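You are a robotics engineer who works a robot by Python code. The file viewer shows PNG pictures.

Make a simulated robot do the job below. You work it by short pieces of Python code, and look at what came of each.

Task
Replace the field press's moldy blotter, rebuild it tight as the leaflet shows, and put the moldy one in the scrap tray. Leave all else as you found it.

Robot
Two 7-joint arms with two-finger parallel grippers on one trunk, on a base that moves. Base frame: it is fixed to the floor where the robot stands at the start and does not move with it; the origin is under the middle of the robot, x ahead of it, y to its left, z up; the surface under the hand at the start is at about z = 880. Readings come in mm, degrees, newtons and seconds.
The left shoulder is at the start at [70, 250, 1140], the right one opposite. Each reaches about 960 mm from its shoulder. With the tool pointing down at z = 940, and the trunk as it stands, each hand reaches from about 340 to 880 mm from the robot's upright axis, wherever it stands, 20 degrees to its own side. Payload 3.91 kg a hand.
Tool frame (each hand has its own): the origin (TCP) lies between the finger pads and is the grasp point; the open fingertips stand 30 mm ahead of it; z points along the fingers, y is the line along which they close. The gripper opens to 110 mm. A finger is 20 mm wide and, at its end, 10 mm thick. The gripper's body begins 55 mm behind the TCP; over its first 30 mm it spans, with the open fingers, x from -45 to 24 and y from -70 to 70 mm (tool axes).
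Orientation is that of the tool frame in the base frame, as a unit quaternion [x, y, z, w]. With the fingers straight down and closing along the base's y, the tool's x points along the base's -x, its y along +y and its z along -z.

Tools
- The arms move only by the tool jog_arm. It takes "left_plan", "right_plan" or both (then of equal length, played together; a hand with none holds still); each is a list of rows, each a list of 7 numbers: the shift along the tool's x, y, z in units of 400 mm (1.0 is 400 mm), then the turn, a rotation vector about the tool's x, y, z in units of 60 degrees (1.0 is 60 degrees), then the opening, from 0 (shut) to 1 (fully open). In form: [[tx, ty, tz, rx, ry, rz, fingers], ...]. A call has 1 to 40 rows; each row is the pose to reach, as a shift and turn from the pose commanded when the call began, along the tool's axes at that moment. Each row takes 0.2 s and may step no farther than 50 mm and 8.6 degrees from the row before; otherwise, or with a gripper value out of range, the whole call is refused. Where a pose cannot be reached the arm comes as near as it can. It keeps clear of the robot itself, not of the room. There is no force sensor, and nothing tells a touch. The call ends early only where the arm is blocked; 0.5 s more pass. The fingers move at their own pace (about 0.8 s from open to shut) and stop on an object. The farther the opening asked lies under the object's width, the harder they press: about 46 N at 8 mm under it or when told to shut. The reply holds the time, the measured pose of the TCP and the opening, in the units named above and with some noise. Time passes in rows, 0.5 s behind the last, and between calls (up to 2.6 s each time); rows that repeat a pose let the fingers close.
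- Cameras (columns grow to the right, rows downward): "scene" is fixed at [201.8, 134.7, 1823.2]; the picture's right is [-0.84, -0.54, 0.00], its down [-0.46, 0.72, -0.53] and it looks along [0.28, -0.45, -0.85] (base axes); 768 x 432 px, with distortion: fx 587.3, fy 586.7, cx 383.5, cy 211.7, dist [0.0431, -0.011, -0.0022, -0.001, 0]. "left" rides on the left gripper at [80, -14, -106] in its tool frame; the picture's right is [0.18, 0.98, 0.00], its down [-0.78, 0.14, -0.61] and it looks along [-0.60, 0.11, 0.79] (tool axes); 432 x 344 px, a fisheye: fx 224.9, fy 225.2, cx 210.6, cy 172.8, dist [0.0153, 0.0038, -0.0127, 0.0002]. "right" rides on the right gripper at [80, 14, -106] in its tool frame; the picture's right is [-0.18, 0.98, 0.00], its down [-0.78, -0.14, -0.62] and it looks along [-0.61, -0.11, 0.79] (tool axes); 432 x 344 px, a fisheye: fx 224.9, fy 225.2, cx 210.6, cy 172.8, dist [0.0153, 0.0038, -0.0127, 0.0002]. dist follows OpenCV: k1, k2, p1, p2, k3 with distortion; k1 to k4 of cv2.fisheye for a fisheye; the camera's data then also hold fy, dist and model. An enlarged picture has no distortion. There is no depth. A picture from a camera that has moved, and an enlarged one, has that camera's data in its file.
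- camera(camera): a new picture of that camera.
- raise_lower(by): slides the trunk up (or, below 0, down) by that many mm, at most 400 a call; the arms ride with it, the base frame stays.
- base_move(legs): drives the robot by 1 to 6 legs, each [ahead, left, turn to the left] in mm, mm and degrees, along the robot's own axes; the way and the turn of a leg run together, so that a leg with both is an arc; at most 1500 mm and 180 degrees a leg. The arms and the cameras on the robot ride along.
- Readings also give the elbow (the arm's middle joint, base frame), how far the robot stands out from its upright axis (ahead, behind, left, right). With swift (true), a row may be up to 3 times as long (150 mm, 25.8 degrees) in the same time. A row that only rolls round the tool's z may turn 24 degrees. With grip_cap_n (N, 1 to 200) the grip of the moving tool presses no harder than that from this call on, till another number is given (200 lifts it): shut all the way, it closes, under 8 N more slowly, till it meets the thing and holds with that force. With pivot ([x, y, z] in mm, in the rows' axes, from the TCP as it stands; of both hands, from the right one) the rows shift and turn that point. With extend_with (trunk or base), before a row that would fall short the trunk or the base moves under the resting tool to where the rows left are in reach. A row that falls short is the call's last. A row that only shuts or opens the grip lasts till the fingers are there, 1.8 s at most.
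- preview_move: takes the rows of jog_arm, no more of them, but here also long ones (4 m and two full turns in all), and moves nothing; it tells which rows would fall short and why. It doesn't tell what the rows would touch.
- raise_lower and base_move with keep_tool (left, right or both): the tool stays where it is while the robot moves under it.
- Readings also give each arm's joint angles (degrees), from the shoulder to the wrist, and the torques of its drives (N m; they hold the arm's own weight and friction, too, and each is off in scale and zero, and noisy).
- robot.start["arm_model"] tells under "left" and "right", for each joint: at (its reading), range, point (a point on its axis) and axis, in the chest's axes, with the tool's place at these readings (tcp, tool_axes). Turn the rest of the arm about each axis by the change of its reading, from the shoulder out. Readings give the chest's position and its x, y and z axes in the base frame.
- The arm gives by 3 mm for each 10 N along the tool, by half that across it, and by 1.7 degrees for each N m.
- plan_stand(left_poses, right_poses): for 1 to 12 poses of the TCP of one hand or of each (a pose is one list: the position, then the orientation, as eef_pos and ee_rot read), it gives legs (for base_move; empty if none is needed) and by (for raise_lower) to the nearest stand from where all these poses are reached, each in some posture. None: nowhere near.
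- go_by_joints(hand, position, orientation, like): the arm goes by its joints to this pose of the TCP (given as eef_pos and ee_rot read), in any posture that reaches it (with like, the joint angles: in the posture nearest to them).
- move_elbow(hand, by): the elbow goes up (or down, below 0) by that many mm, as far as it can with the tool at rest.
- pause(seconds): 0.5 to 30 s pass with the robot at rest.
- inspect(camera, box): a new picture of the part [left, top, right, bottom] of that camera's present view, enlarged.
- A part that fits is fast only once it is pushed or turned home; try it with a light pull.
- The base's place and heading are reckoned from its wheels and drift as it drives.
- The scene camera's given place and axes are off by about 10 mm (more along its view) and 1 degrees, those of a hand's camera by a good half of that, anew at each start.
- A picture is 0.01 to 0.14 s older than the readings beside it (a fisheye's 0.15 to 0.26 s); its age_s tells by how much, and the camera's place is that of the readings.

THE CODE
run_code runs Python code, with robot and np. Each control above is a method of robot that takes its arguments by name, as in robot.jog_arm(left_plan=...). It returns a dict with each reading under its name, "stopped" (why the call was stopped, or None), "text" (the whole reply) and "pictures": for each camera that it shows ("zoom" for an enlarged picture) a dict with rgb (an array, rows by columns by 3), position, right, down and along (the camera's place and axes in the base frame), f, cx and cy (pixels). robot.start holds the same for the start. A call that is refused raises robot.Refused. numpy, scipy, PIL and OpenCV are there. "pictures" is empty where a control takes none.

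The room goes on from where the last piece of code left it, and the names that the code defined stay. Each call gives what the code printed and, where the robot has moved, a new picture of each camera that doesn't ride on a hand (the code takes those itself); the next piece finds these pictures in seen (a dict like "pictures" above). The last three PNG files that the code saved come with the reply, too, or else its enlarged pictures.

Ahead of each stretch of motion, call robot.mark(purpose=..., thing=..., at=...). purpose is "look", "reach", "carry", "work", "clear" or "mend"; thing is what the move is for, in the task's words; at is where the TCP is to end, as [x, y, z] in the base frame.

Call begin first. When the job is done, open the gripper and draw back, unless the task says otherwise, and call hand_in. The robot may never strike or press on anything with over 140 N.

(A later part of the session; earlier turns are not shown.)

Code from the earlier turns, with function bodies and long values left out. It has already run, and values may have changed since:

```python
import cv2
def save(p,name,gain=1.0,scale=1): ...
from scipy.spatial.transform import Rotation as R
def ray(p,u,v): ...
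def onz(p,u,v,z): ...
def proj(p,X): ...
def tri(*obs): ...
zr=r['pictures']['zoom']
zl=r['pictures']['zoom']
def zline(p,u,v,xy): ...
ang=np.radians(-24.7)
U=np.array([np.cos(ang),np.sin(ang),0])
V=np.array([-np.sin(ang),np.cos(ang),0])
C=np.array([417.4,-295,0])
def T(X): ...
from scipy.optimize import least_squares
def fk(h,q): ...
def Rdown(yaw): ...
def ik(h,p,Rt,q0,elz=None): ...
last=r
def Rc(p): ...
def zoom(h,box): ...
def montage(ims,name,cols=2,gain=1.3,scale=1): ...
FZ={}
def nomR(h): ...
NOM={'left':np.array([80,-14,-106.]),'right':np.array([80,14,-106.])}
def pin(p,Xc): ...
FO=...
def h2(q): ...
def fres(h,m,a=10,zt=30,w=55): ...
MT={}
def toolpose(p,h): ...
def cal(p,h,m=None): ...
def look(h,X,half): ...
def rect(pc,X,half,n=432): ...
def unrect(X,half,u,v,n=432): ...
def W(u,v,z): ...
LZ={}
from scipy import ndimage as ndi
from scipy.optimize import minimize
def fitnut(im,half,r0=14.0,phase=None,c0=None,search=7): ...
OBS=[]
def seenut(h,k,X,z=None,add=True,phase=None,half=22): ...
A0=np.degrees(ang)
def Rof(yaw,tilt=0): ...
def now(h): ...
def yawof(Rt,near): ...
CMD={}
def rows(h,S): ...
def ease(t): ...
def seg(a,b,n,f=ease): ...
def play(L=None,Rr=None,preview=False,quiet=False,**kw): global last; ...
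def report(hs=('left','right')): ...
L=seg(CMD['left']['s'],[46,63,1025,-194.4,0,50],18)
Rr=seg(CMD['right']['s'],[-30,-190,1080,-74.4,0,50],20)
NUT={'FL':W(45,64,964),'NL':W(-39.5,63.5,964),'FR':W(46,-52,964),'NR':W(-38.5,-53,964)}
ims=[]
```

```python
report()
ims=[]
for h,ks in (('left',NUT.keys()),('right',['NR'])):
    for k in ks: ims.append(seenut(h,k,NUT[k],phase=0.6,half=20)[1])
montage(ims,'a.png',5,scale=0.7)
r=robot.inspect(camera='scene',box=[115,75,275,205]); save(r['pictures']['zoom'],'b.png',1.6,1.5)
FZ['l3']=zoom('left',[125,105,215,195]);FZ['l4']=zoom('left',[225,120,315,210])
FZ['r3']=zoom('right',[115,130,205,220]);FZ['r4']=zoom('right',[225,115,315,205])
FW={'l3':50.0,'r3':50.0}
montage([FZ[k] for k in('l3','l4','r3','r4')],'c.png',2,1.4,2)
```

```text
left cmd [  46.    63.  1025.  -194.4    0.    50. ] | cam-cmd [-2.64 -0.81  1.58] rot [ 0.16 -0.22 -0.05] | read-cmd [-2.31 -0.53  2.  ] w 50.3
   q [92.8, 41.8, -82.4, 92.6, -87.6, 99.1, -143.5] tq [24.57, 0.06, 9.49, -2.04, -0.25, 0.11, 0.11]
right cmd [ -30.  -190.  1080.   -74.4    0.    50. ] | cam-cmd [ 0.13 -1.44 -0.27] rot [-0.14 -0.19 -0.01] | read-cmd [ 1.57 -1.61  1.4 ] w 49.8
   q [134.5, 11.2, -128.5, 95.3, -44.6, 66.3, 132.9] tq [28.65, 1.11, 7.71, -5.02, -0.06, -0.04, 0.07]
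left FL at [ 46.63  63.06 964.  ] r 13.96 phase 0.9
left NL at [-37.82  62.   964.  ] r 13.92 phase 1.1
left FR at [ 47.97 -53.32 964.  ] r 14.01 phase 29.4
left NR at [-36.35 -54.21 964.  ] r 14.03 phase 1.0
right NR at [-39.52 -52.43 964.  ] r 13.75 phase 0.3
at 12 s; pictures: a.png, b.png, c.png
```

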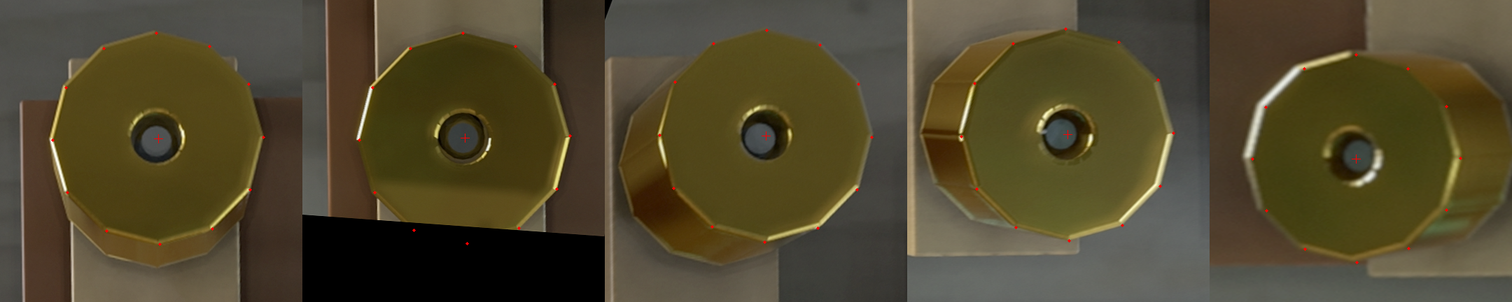

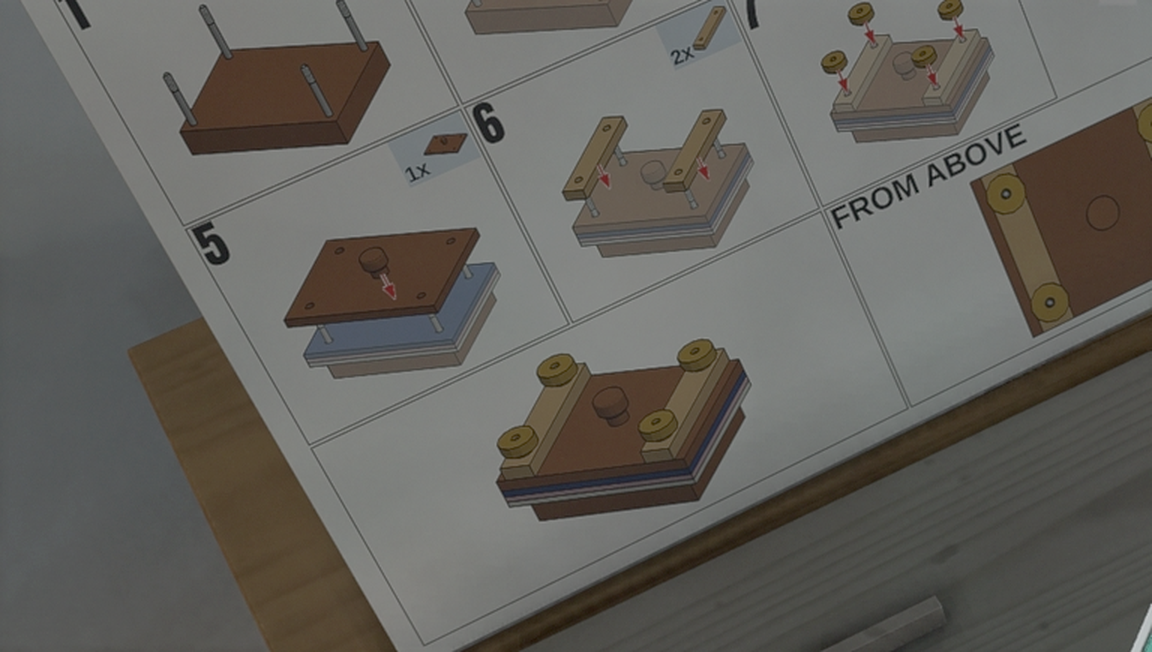

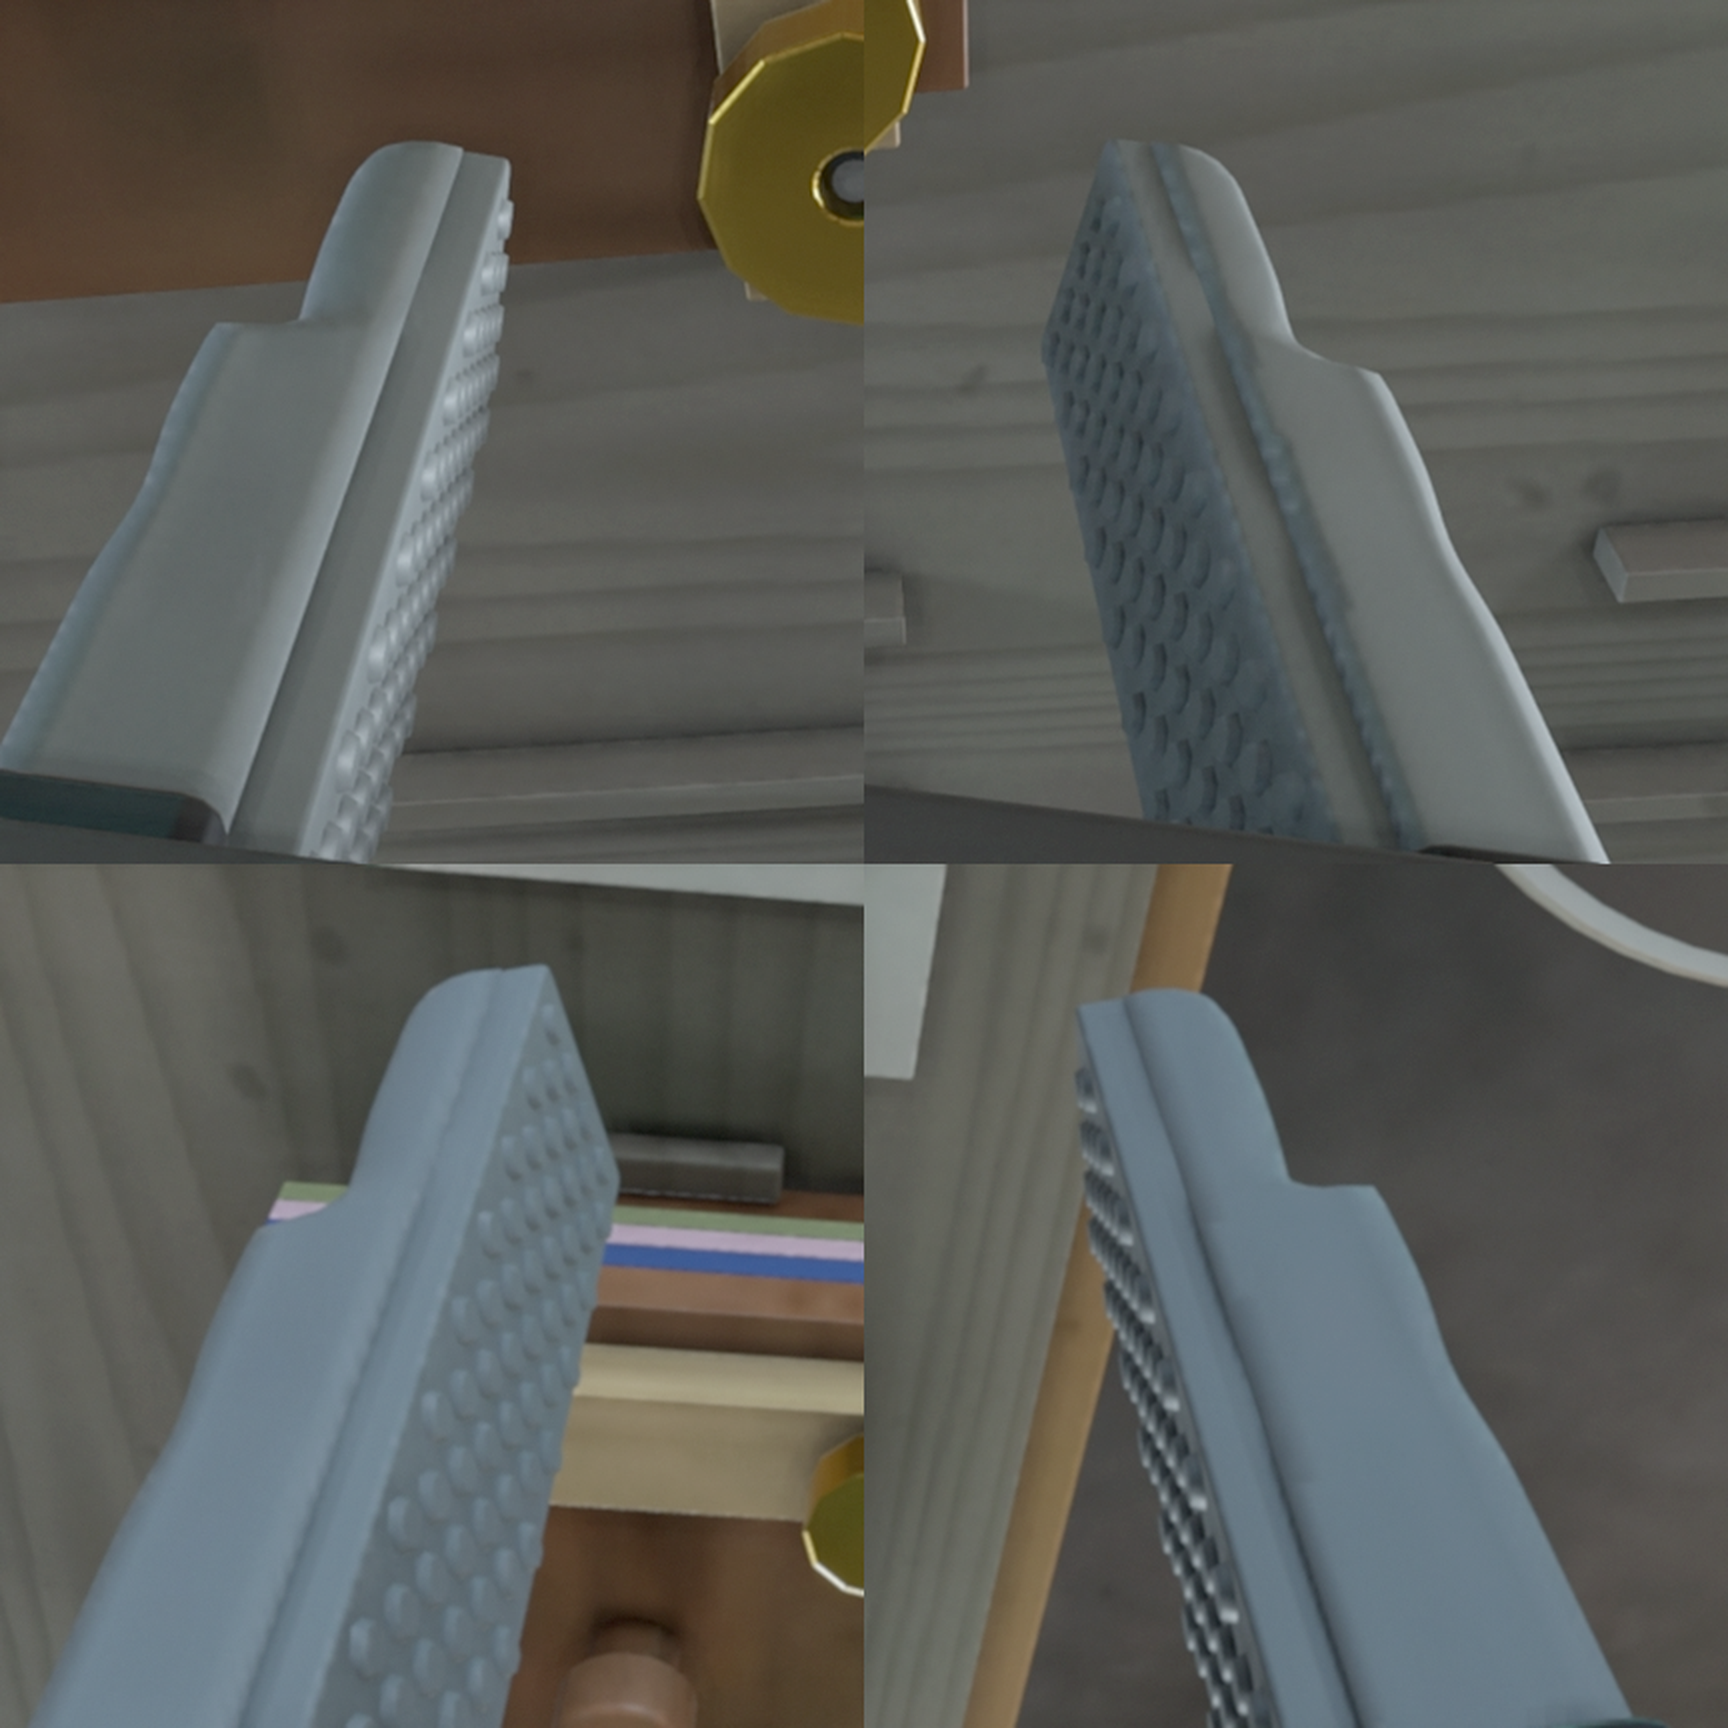

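```python
FP={'left':[],'right':[]}  # (picture key, side, half opening, kind, x sign, pixel)
for h in FO:
    for k,s,c1,c2,e1,e2 in FO[h]:
        FP[h]+=[(k,s,55,'c',1,c1),(k,s,55,'c',-1,c2),(k,s,55,'e',1,e1),(k,s,55,'e',-1,e2)]
FP['left']+=[('l3',-1,25,'c',1,(508,159)),('l3',-1,25,'e',1,(303,850)),('l4',1,25,'c',1,(252,140)),('l4',1,25,'c',-1,(178,350)),('l4',1,25,'e',-1,(283,815))]
FP['right']+=[('r3',-1,25,'c',1,(546,102)),('r3',-1,25,'c',-1,(620,319)),('r4',1,25,'c',1,(215,142)),('r4',1,25,'e',1,(418,856))]
def fres2(h,m,a,dl,zt):
    Rm=nomR(h)@R.from_rotvec(np.radians(m[3:])).as_matrix(); t=NOM[h]+m[:3]; out=[]
    for k,s,w,kind,xs,px in FP[h]:
        p=FZ[k]; A=pin(p,(np.array([xs*a,s*(w+dl),zt])-t)@Rm)
        if kind=='c': out+=list(A-h2(px))
        else:
            B=pin(p,(np.array([xs*a,s*(w+dl),-20])-t)@Rm); d=(B-A)/np.linalg.norm(B-A); q=h2(px)-A; out.append((d[0]*q[1]-d[1]*q[0])/1.5)
    return np.array(out)
SG={'FL':(1,1),'NL':(-1,1),'FR':(1,-1),'NR':(-1,-1)}
def nutpos(g,sp,k):
    c,s=np.cos(np.radians(g[3])),np.sin(np.radians(g[3])); a,b=SG[k][0]*sp[0]/2,SG[k][1]*sp[1]/2
    return W(g[0]+c*a-s*b,g[1]+s*a+c*b,g[2])
def BA():
    global MT,G,SP,FG
    keys=sorted({(o['h'],tuple(o['p']['position'])) for o in OBS})
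    def f(x):
        m={'left':x[:6],'right':x[6:12]}; g={'left':x[12:16],'right':x[16:20]}; sp=x[20:22]; a,dl,zt,rr=x[22:26]; e=x[26:].reshape(-1,6)
        out=[fres2(h,m[h],a,dl,zt)/0.8 for h in m]+[np.r_[m[h][:3]/7,m[h][3:]/0.7] for h in m]
        out.append([(zt-29.8)/0.2,(g['left'][2]-g['right'][2])/2.5])
        for o in OBS:
            i=keys.index((o['h'],tuple(o['p']['position']))); pc=cal(o['p'],o['h'],m[o['h']])
            Re=R.from_rotvec(np.radians(e[i,3:])); P,_=toolpose(o['p'],o['h'])
            pc['position']=P+Re.apply(pc['position']-P)+e[i,:3]
            for kk in('right','down','along'): pc[kk]=Re.apply(pc[kk])
            X=nutpos(g[o['h']],sp,o['k']); out.append((onz(pc,*o['uv'],X[2])-X)[:2]/0.25)
        out.append((e/np.array([.6,.6,.6,.12,.12,.12])).ravel())
        return np.concatenate(out)
    x0=np.r_[MT['left'],MT['right'],5,4,964,.6,2,7,964,.6,84.4,116.4,9.6,.5,29.8,14,np.zeros(6*len(keys))]
    s=least_squares(f,x0); x=s.x
    MT={'left':x[:6],'right':x[6:12]}; G={'left':x[12:16],'right':x[16:20]}; SP=x[20:22]; FG=x[22:25]
    print('mount',MT,'\npress',G,'spacing',SP,'pad',FG,'cost',round(2*s.cost,1),'n',len(s.fun)-len(x)); print(x[26:].reshape(-1,6))
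BA()
for h in G: print(h,{k:T(nutpos(G[h],SP,k)) for k in SG})
# layer heights from the right camera
z=look('right',W(-30,-71,935),30); zs=z; pc=cal(z,'right')
def side(pc,v,u0,z0,half,n=432,yaw=0.6):
    g=(np.arange(n)-(n-1)/2)*2*half/n; d=R.from_rotvec([0,0,np.radians(yaw)]).apply(U)
    Gd=W(u0,v,z0)[None,None]+g[:,None,None]*np.array([0,0,-1.])+g[None,:,None]*d
    uv=proj(pc,Gd.reshape(-1,3)).reshape(n,n,2).astype(np.float32)
    return cv2.remap(np.ascontiguousarray(pc['rgb']),uv[...,0],uv[...,1],cv2.INTER_CUBIC)
montage([z,side(pc,G['right'][1]-78,-35,935,27)],'a.png',2,1.3,2)
```

```text
mount {'left': array([-6.43, -0.51, -0.17, -0.  ,  0.03, -0.04]), 'right': array([-4.37,  0.7 ,  7.11, -0.06, -0.68,  0.  ])} 
press {'left': array([  3.7 ,   4.13, 967.4 ,   0.61]), 'right': array([  2.24,   5.95, 966.63,   0.39])} spacing [ 84.31 116.25] pad [ 9.85  1.18 29.79] cost 36.8 n 47
[[ 0.06 -0.4   0.21 -0.01  0.02 -0.  ]
 [-0.06  0.4  -0.25  0.07 -0.01 -0.03]
 [-0.39  0.32  0.17  0.04  0.02  0.05]
 [ 0.39 -0.32 -0.13 -0.07 -0.07 -0.02]]
left {'FL': array([ 45.23,  62.69, 967.4 ]), 'NL': array([-39.07,  61.8 , 967.4 ]), 'FR': array([ 46.47, -53.55, 967.4 ]), 'NR': array([-37.84, -54.44, 967.4 ])}
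right {'FL': array([ 44.  ,  64.36, 966.63]), 'NL': array([-40.31,  63.79, 966.63]), 'FR': array([ 44.78, -51.88, 966.63]), 'NR': array([-39.52, -52.45, 966.63])}
at 12 s; pictures: a.png
```

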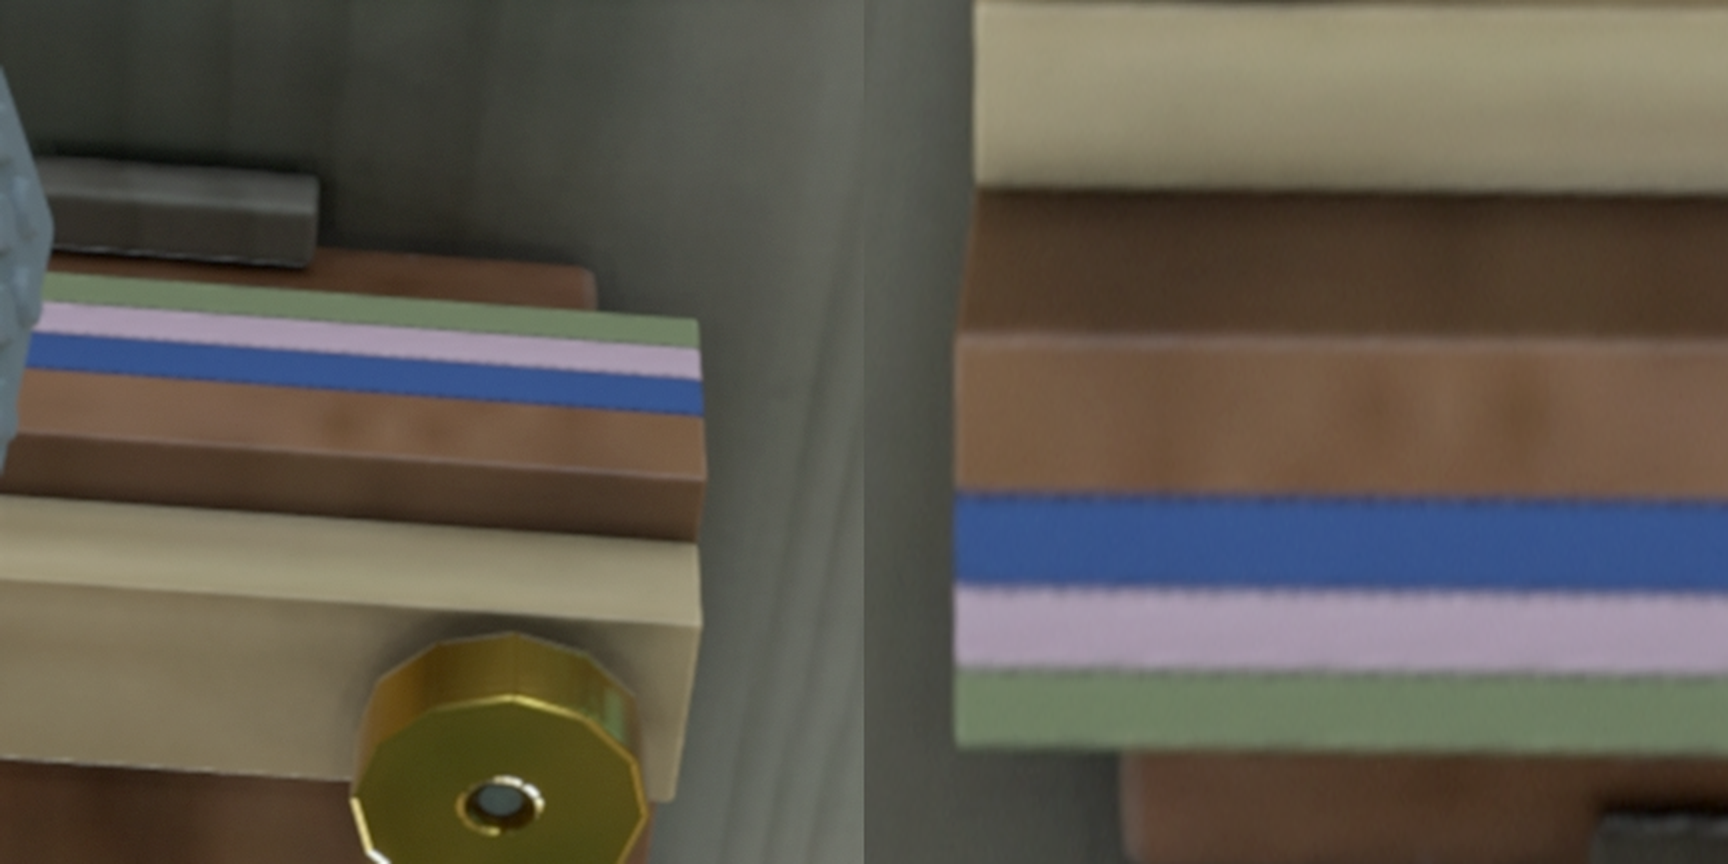

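```python
def fitcircle(im,half,r0=4.2,c0=None,dr=.6):
    n=im.shape[0]; mm=2*half/n
    f=ndi.gaussian_filter(np.log(im.astype(float).mean(2)+10),0.1/mm)
    if c0 is None:
        g=ndi.gaussian_filter(f,r0*.7/mm); m=int(r0/mm); j=np.unravel_index(g[m:-m,m:-m].argmin(),(n-2*m,n-2*m)); c0=(j[1]+m,j[0]+m)
    a=np.linspace(0,2*np.pi,48,endpoint=False)
    def sc(x):
        cx,cy=c0[0]+x[0]/mm,c0[1]+x[1]/mm
        v=[ndi.map_coordinates(f,[cy+(x[2]+d)/mm*np.sin(a),cx+(x[2]+d)/mm*np.cos(a)],order=1,mode='nearest') for d in(-.2,.2)]
        return -np.mean(np.sign(v[1]-v[0])*np.abs(v[1]-v[0])**.5)+10*max(0,abs(x[2]-r0)-dr)
    b=min((minimize(sc,[dx,dy,r0],method='Nelder-Mead',options=dict(xatol=.01,initial_simplex=np.array([dx,dy,r0])+np.r_[np.zeros((1,3)),np.eye(3)*.3])) for dx in(-1.2,-.4,.4,1.2) for dy in(-1.2,-.4,.4,1.2)),key=lambda s:s.fun)
    cx,cy=c0[0]+b.x[0]/mm,c0[1]+b.x[1]/mm; o=im.copy()
    for q in a[::4]: cv2.circle(o,(int(round(cx+b.x[2]/mm*np.cos(q))),int(round(cy+b.x[2]/mm*np.sin(q)))),2,(255,0,0),-1)
    return cx,cy,b.x[2],o
ims=[];FH={}
for k in SG:
    X=W(-3+42*SG[k][0],-204+58*SG[k][1],908); z=look('right',X,30); pc=cal(z,'right')
    im=rect(pc,X,25); cx,cy,r,o=fitcircle(im,25); Y=unrect(X,25,cx,cy); FH[k]=(z,proj(pc,Y)[0]); print(k,T(Y),r); ims.append(o)
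montage(ims,'a.png',2,1.2,1.5)
pc=cal(zs,'right')
c=onz(pc,*h2((514,696)),G['right'][2]); print('nut corner',T(c),zline(pc,*h2((513,633)),c))
```

```text
FL [  40.63 -146.31  908.  ] 3.9810281888446566
NL [ -31.9  -123.14  908.  ] 3.602336714270333
FR [  40.43 -262.12  908.  ] 3.6965123400537543
NR [ -42.76 -262.29  908.  ] 3.913873362887103
nut corner [-38.53 -66.53 966.63] 958.2413704512412
at 12 s; pictures: a.png
```

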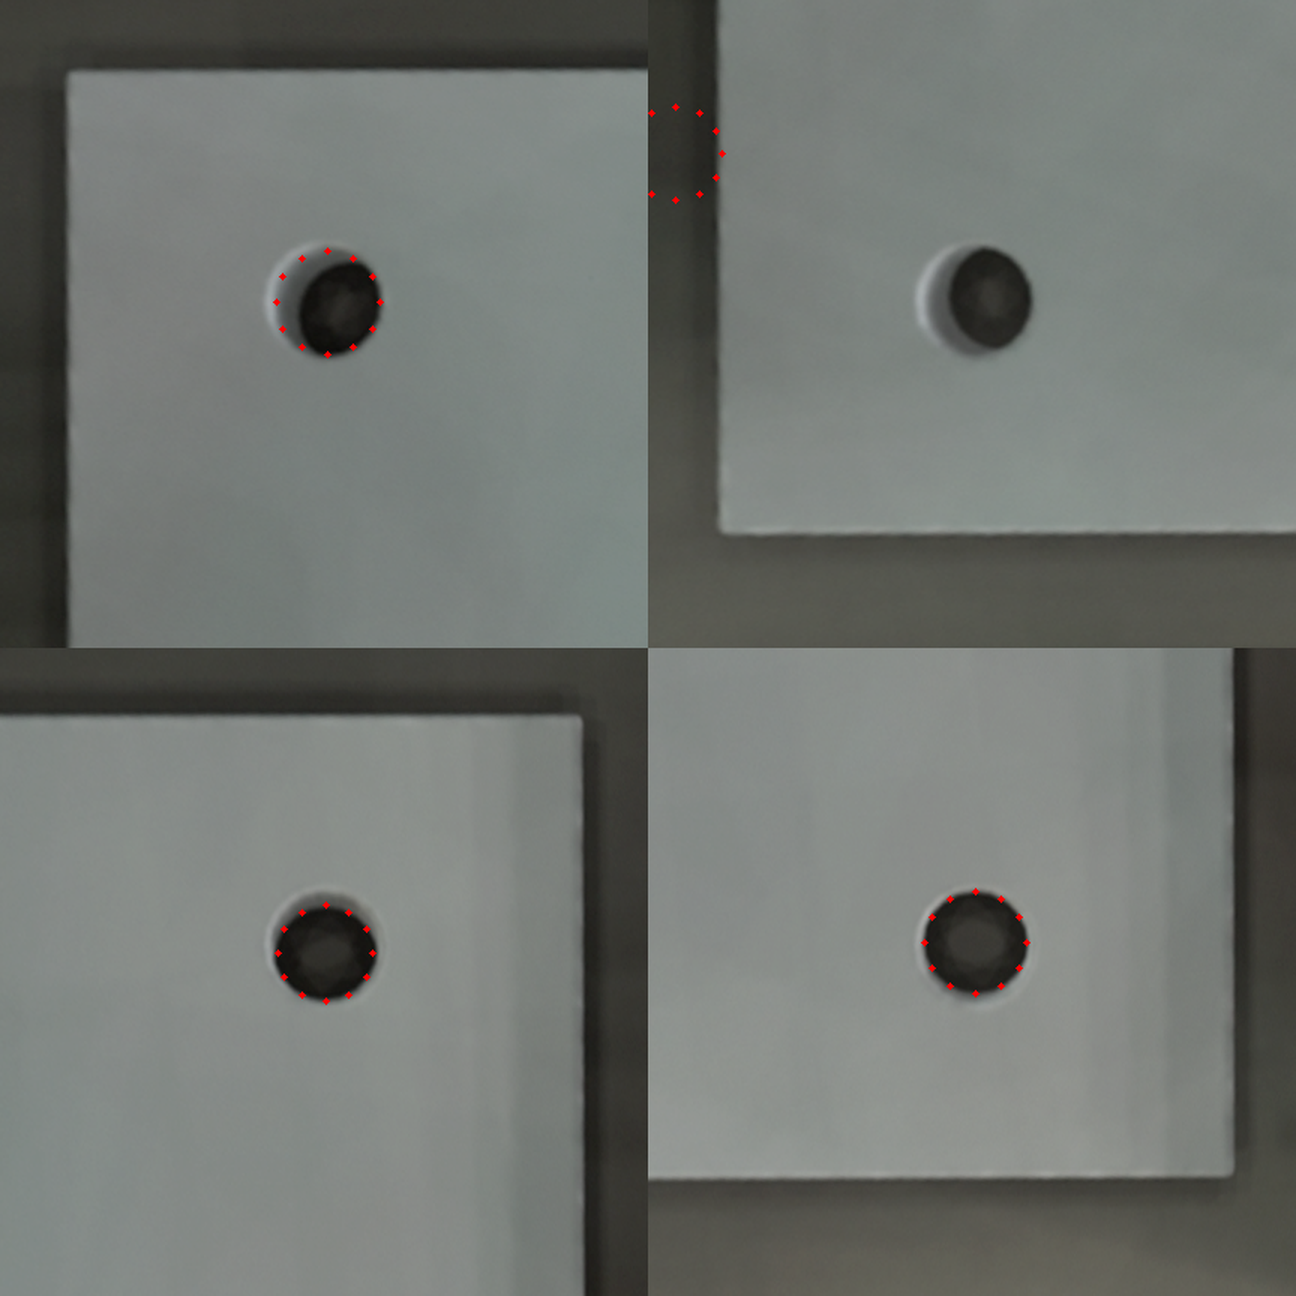

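```python
def sync(h):
    P,Rt=now(h); d=T(P)-CMD[h]['s'][:3]; CMD[h]['s'][:3]=T(P); return d
def intool(h,X):
    P,Rt=now(h); return Rt.T@(X-P)
Y,o=seenut('left','FL',nutpos(G['left'],SP,'FL'),add=False,phase=0.6,half=20)
print(sync('left')); t=T(Y)
robot.mark(purpose='reach',thing='nut of the field press',at=W(t[0],t[1],986).tolist())
play(seg(CMD['left']['s'],[t[0],t[1],986,-194.4,0,40],6)); report(['right'])
Y,o=seenut('left','FL',nutpos(G['left'],SP,'FL'),phase=0.6,half=20); print(intool('left',Y))
montage([o,look('left',Y,40)],'a.png',2,scale=1.5)
```

```text
left FL at [ 44.9   63.11 967.4 ] r 13.93 phase 0.6
[-2.64 -0.81  1.58]
left cmd [  44.9    63.11  986.   -194.4     0.     40.  ] | cam-cmd [ 2.23  0.64 -1.63] rot [-0.13  0.12 -0.08] | read-cmd [0.04 1.92 1.7 ] w 40.3
   q [89.5, 42.2, -83.7, 93.1, -90.3, 96.0, -143.8] tq [24.66, 1.09, 9.29, -0.41, -0.23, 0.07, 0.1]
right cmd [ -30.  -190.  1080.   -74.4    0.    50. ] | cam-cmd [ 0.22 -1.3  -0.6 ] rot [-0.16 -0.17 -0.02] | read-cmd [ 1.62 -1.48  1.2 ] w 49.8
   q [134.4, 11.1, -128.5, 95.3, -44.6, 66.3, 132.9] tq [29.21, 1.31, 7.75, -5.27, 0.0, 0.04, 0.01]
left FL at [ 45.7   63.79 967.4 ] r 13.93 phase 0.1
[ 1.35 -0.35 16.98]
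at 14 s; pictures: scene, a.png
```

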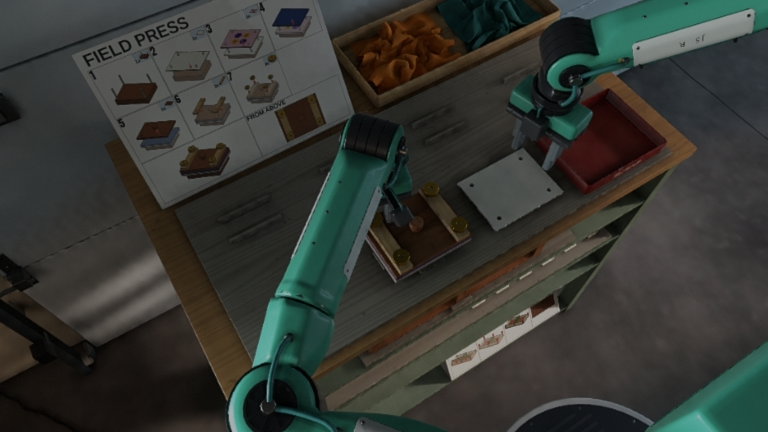

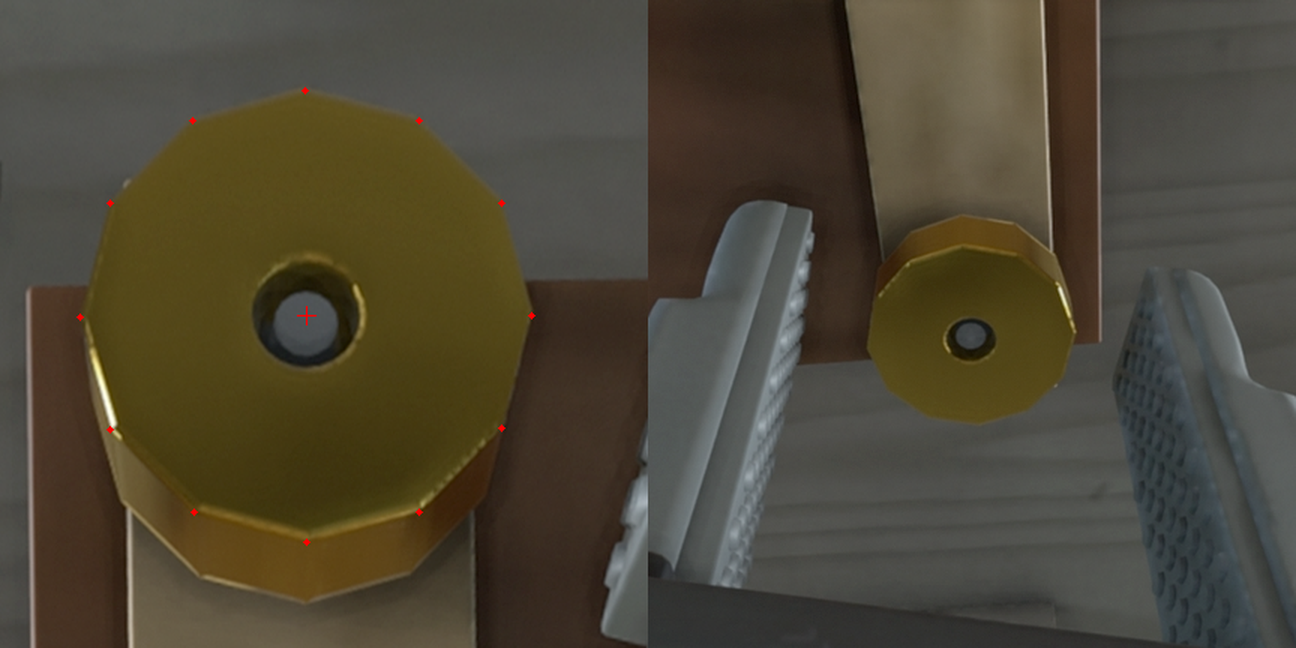

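```python
ims=[]
for k in ('FR','NR','NL'):
    try:
        Y,o=seenut('left',k,nutpos(G['left'],SP,k),phase=0.6,half=18,add=(k!='NL'))
        if o is not None: ims.append(o)
    except Exception as e: print(k,e)
BA()
ims.append(robot.camera(camera='left')['pictures']['left']['rgb'])
montage(ims,'a.png',4)
o=[o for o in OBS if o['h']=='left' and o['k']=='FL'][-1]
for z in (965,966,967,968): print(z,intool('left',onz(cal(o['p'],'left'),*o['uv'],z)))
```

```text
left FR at [ 46.97 -51.12 967.4 ] r 13.93 phase 0.7
left NR at [-35.91 -52.32 967.4 ] r 13.42 phase 0.6
left NL at [-37.65  62.47 967.4 ] r 13.74 phase 0.9
mount {'left': array([-6.35, -0.53, -0.06, -0.05,  0.04, -0.05]), 'right': array([-4.38,  0.69,  7.13, -0.06, -0.67,  0.  ])} 
press {'left': array([  4.39,   4.42, 966.7 ,   0.7 ]), 'right': array([  2.21,   5.93, 966.65,   0.39])} spacing [ 84.23 116.25] pad [ 9.85  1.18 29.79] cost 45.7 n 53
[[ 0.65 -0.32 -0.3   0.01 -0.01  0.06]
 [-0.88 -0.25  0.67 -0.05  0.03 -0.06]
 [ 0.23  0.57 -0.37  0.11 -0.05 -0.01]
 [-0.38  0.32  0.17  0.04  0.02  0.05]
 [ 0.38 -0.32 -0.17 -0.07 -0.07 -0.02]]
965 [-0.05 -0.08 19.37]
966 [ 0.54 -0.19 18.37]
967 [ 1.13 -0.31 17.37]
968 [ 1.71 -0.42 16.37]
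at 14 s; pictures: a.png
```

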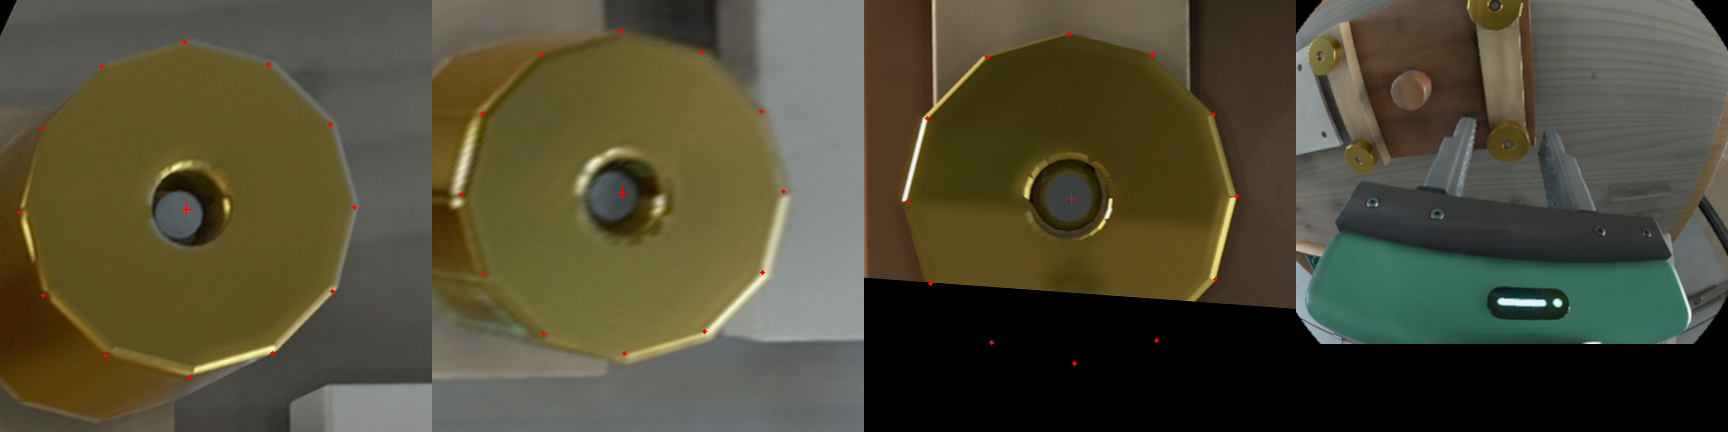

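```python
robot.mark(purpose='work',thing='nut of the field press (unscrew)',at=W(*CMD['left']['s'][:3]).tolist())
s=CMD['left']['s'].copy(); s[5]=0
play([s]); 
Y,o1=seenut('left','FL',W(45,63,966),add=False,half=18); print(intool('left',Y))
e=s.copy(); e[3]+=120; e[2]+=0.6
try: play(seg(s,e,9))
except robot.Refused as ex:
    print(ex); play(seg(s,e,9),swift=True)
Y,o2=seenut('left','FL',W(45,63,966),add=False,half=18); print(intool('left',Y))
montage([o1,o2,robot.camera(camera='left')['pictures']['left'],look('left',Y,25)],'a.png',4)
```

```text
left cmd [  44.9    63.11  986.   -194.4     0.      0.  ] | cam-cmd [-0.01  0.54 -1.18] rot [-0.01  0.21  0.07] | read-cmd [0.13 1.96 1.9 ] w 25.8
   q [89.5, 42.2, -83.7, 92.9, -90.2, 96.1, -144.0] tq [24.1, 0.34, 9.4, -1.53, -0.51, -0.08, 0.14]
left FL at [ 44.42  63.55 966.  ] r 14.01 phase 0.9
[ 0.36 -0.23 18.82]
left cmd [ 44.9   63.11 986.6  -74.4    0.     0.  ] | cam-cmd [2.71 2.3  0.74] rot [ 0.22  0.   -0.18] | read-cmd [0.18 2.09 1.6 ] w 24.8
   q [89.7, 42.3, -83.9, 93.1, -90.2, 95.7, -23.7] tq [23.82, -1.15, 9.64, -0.45, -0.2, -0.36, 0.13]
left FL at [ 46.99  66.34 966.  ] r 13.93 phase 8.3
[-1.06  0.43 21.34]
at 17 s; pictures: scene, a.png
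```

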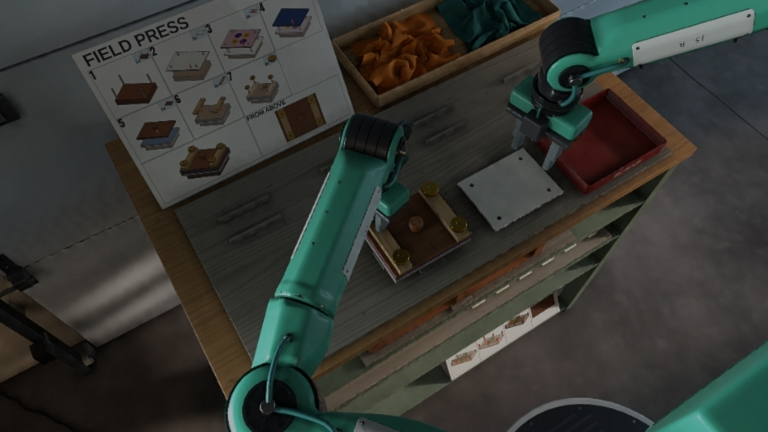

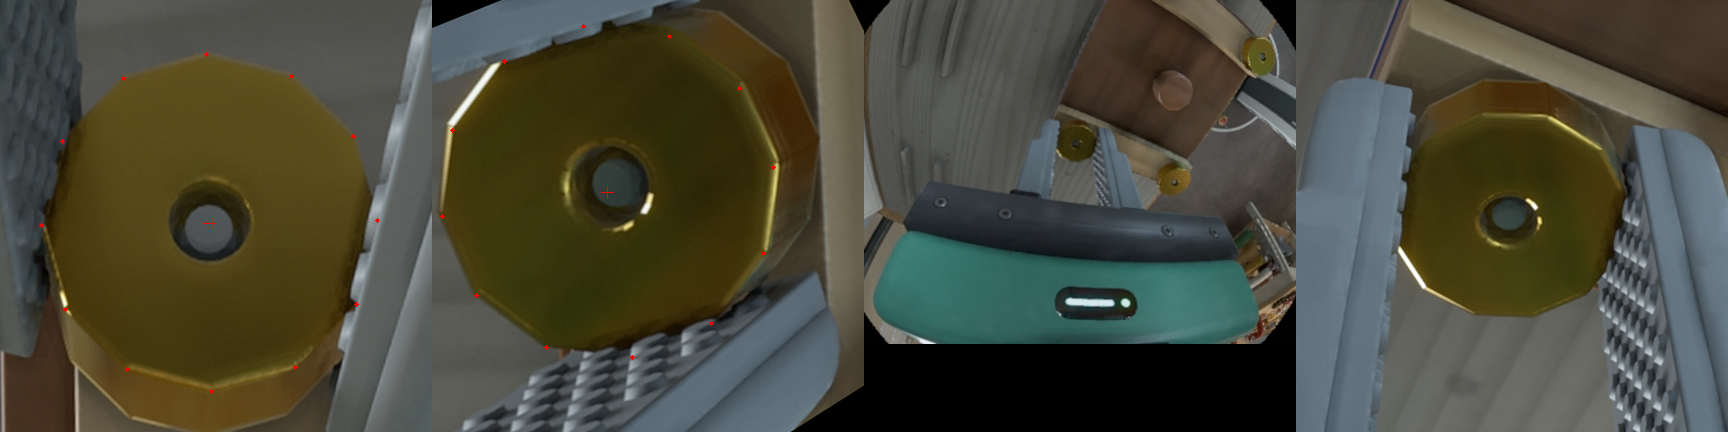

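```python
def calc(p,h):
    """picture with the camera placed by the commanded pose (the given place is noisy)"""
    m=MT[h]; P=W(*CMD[h]['s'][:3]); Rt=CMD[h]['R']; Rm=Rt@nomR(h)@R.from_rotvec(np.radians(m[3:])).as_matrix()
    q=dict(p); q['position']=P+Rt@(NOM[h]+m[:3]); q['right'],q['down'],q['along']=Rm.T; return q
def calt(p,h):
    """picture in the tool frame"""
    m=MT[h]; Rm=nomR(h)@R.from_rotvec(np.radians(m[3:])).as_matrix()
    q=dict(p); q['position']=NOM[h]+m[:3]; q['right'],q['down'],q['along']=Rm.T; return q
def lookt(h,X,half):
    p=calt(robot.camera(camera=h)['pictures'][h],h)
    u,v=proj(p,X)[0]; s=max(half*225/np.linalg.norm(np.array(X)-p['position']),8)
    return calt(zoom(h,[max(u-s,0),max(v-s,0),min(u+s,431),min(v+s,343)]),h)
def rectt(pt,X,half,n=432):
    """view on the tool plane z=X[2]; up = -x, right = -y (as seen from above)"""
    g=(np.arange(n)-(n-1)/2)*2*half/n
    Gd=np.array(X,float)[None,None]+g[:,None,None]*np.array([1.,0,0])-g[None,:,None]*np.array([0,1.,0])
    uv=proj(pt,Gd.reshape(-1,3)).reshape(n,n,2).astype(np.float32)
    return cv2.remap(np.ascontiguousarray(pt['rgb']),uv[...,0],uv[...,1],cv2.INTER_CUBIC)
def held(h,zt=18.8):
    X=[0,0,zt]; a=rectt(lookt(h,X,20),X,17); b=rectt(lookt(h,X,7),X,5)
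    for im in (a,b): cv2.drawMarker(im,(216,216),(255,0,0),cv2.MARKER_CROSS,14,1)
    return [a,b]
i1=held('left')
s=CMD['left']['s'].copy(); e=s.copy(); e[3]+=180; e[2]+=1.2
play(seg(s,e,12))
i2=held('left'); montage(i1+i2,'a.png',4)
```

```text
left cmd [ 44.9   63.11 987.8  105.6    0.     0.  ] | cam-cmd [ 1.59 -0.46 -1.05] rot [ 0.02 -0.11 -0.08] | read-cmd [2.09 1.54 0.3 ] w 24.8
   q [89.2, 42.2, -83.1, 93.0, -90.4, 96.2, 156.1] tq [25.1, 1.78, 10.08, -0.76, -0.35, 0.31, 0.13]
at 19 s; pictures: scene, a.png
```

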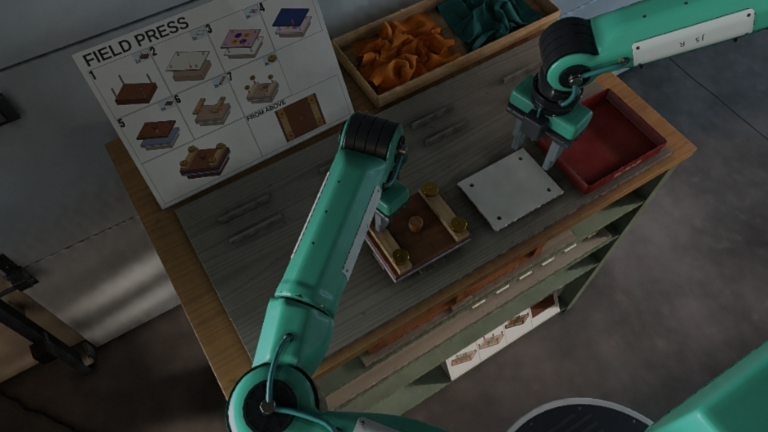

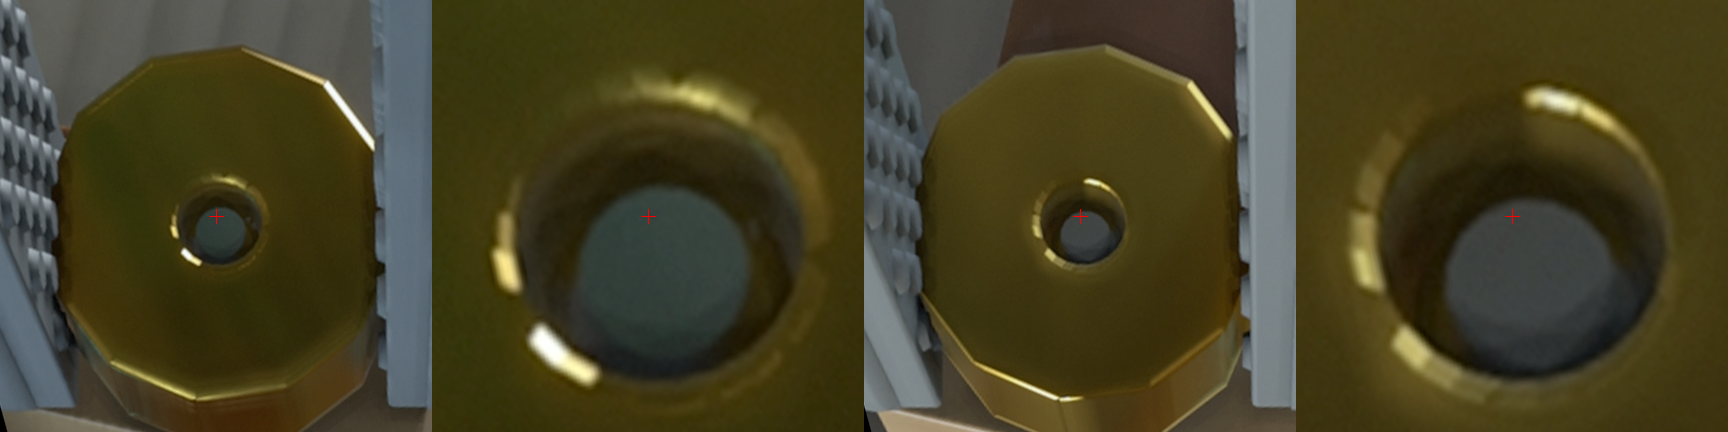

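```python
def trap(t,a=0.2):
    v=1/(1-a)
    return v*t*t/(2*a) if t<a else (1-v*(1-t)**2/(2*a) if t>1-a else v*(t-a/2))
def stroke(h,y0,y1,z0,z1,uv=None,open_=36):
    s=CMD[h]['s'].copy(); S=[]
    o=s.copy(); o[5]=open_; S.append(o)
    b=o.copy(); b[3]=y0; b[2]=z0
    if uv is not None: b[:2]=uv
    S+=seg(o,b,int(np.ceil(abs(y0-s[3])/18.6)),trap)
    c=b.copy(); c[5]=0; S.append(c)
    e=c.copy(); e[3]=y1; e[2]=z1
    S+=seg(c,e,int(np.ceil(abs(y1-y0)/18.6)),trap)
    return S
play(stroke('left',-209.4,105.6,986.8,989.0))
i3=held('left')
r=robot.inspect(camera='scene',box=[108,65,168,110]); save(r['pictures']['zoom'],'b.png',1.6)
montage(i2+i3,'a.png',4)
```

```text
left cmd [ 44.9   63.11 989.   105.6    0.     0.  ] | cam-cmd [ 1.64 -0.56 -2.02] rot [-0.11 -0.04  0.16] | read-cmd [ 2.13  1.44 -0.6 ] w 24.8
   q [89.5, 42.2, -83.6, 93.1, -90.4, 95.9, 156.0] tq [27.11, 1.9, 11.35, -0.93, -0.42, 0.08, 0.16]
at 28 s; pictures: scene, b.png, a.png
```

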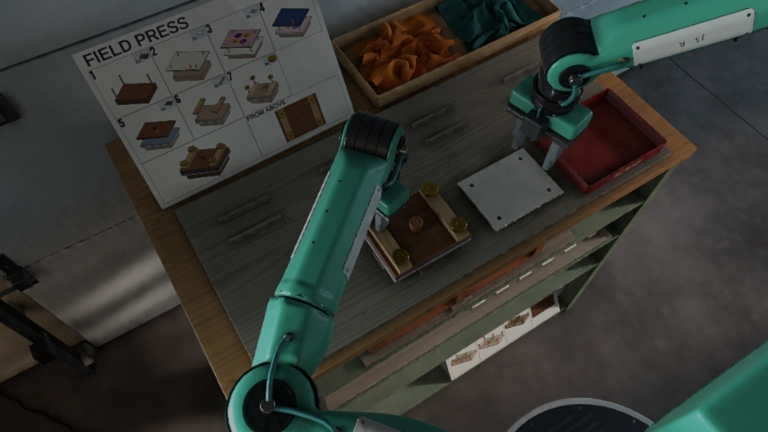

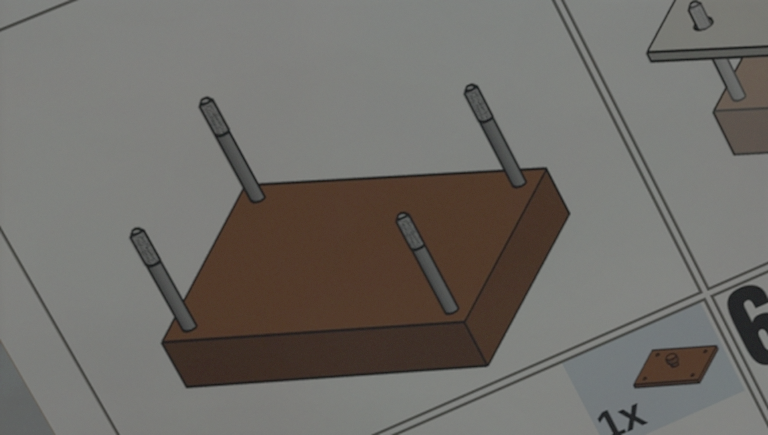

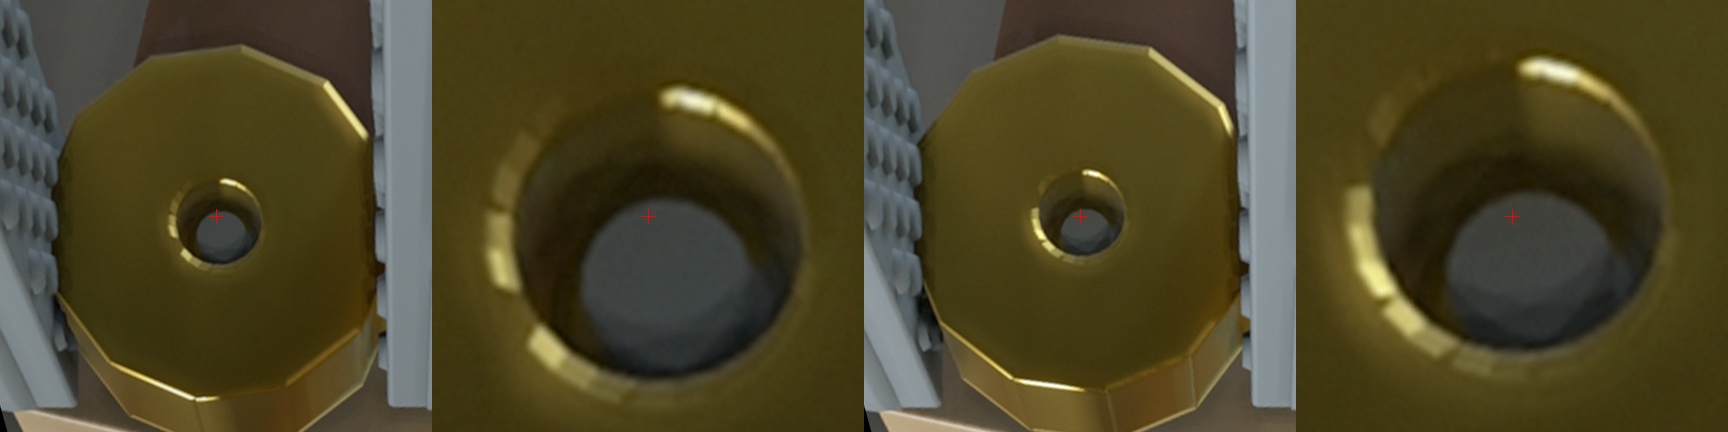

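```python
play(stroke('left',-209.4,105.6,987.7,989.8))
i4=held('left')
montage(i3+i4,'a.png',4)
```

```text
left cmd [ 44.9   63.11 989.8  105.6    0.     0.  ] | cam-cmd [ 1.7   0.88 -1.68] rot [ 0.13 -0.04 -0.04] | read-cmd [1.28 1.61 0.  ] w 24.8
   q [89.2, 42.2, -82.9, 93.1, -90.4, 96.5, 156.1] tq [25.07, 0.26, 10.7, -0.11, 0.1, 0.1, 0.19]
at 36 s; pictures: scene, a.png
```

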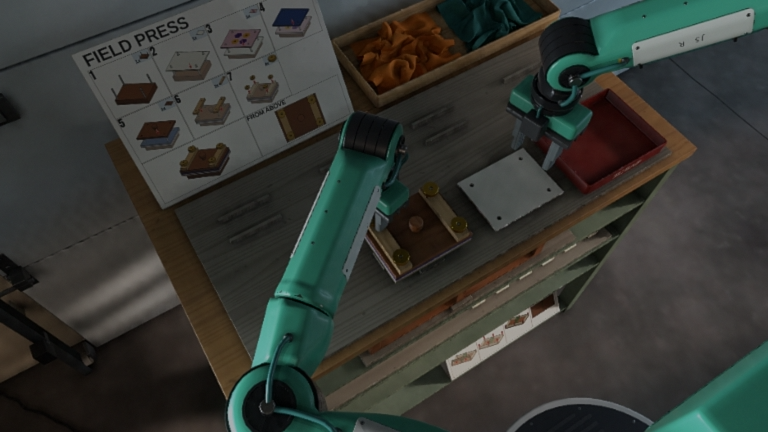

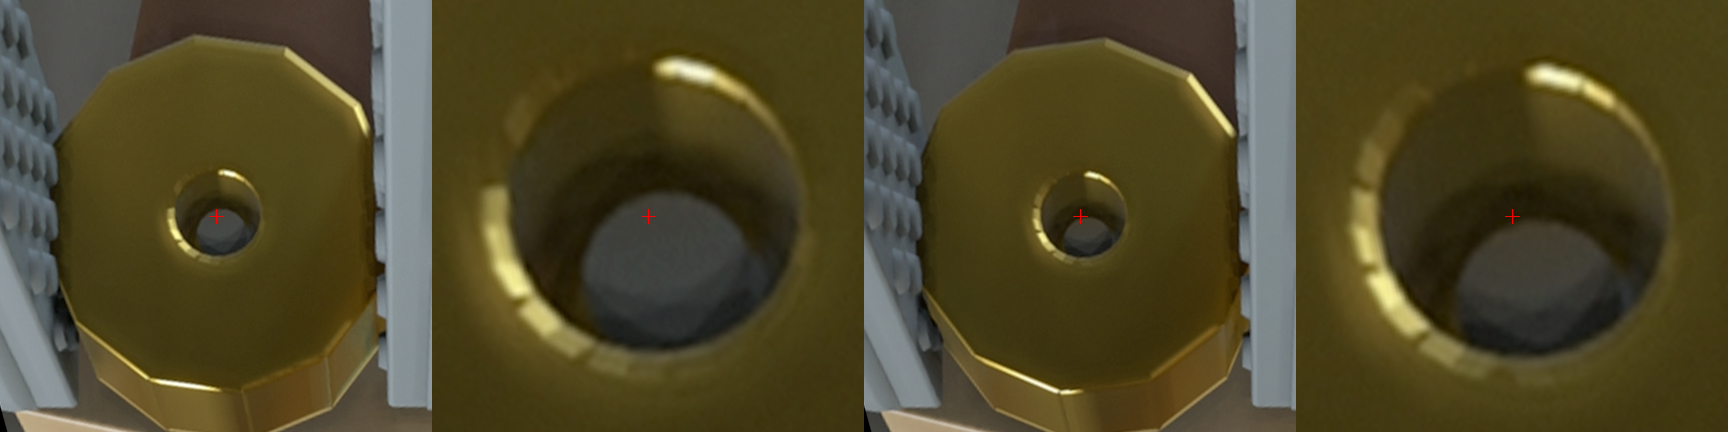

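```python
s=CMD['left']['s'].copy(); e=s.copy(); e[2]+=1.3
play([e])
i5=held('left')
montage(i4+i5,'a.png',4)
```

```text
left cmd [ 44.9   63.11 991.1  105.6    0.     0.  ] | cam-cmd [ 1.64  0.78 -2.91] rot [ 0.13 -0.02 -0.04] | read-cmd [ 1.28  1.61 -1.3 ] w 24.8
   q [89.2, 42.2, -82.9, 93.1, -90.4, 96.5, 156.1] tq [27.49, -0.96, 10.91, -0.73, -0.01, 0.07, 0.05]
at 37 s; pictures: scene, a.png
```

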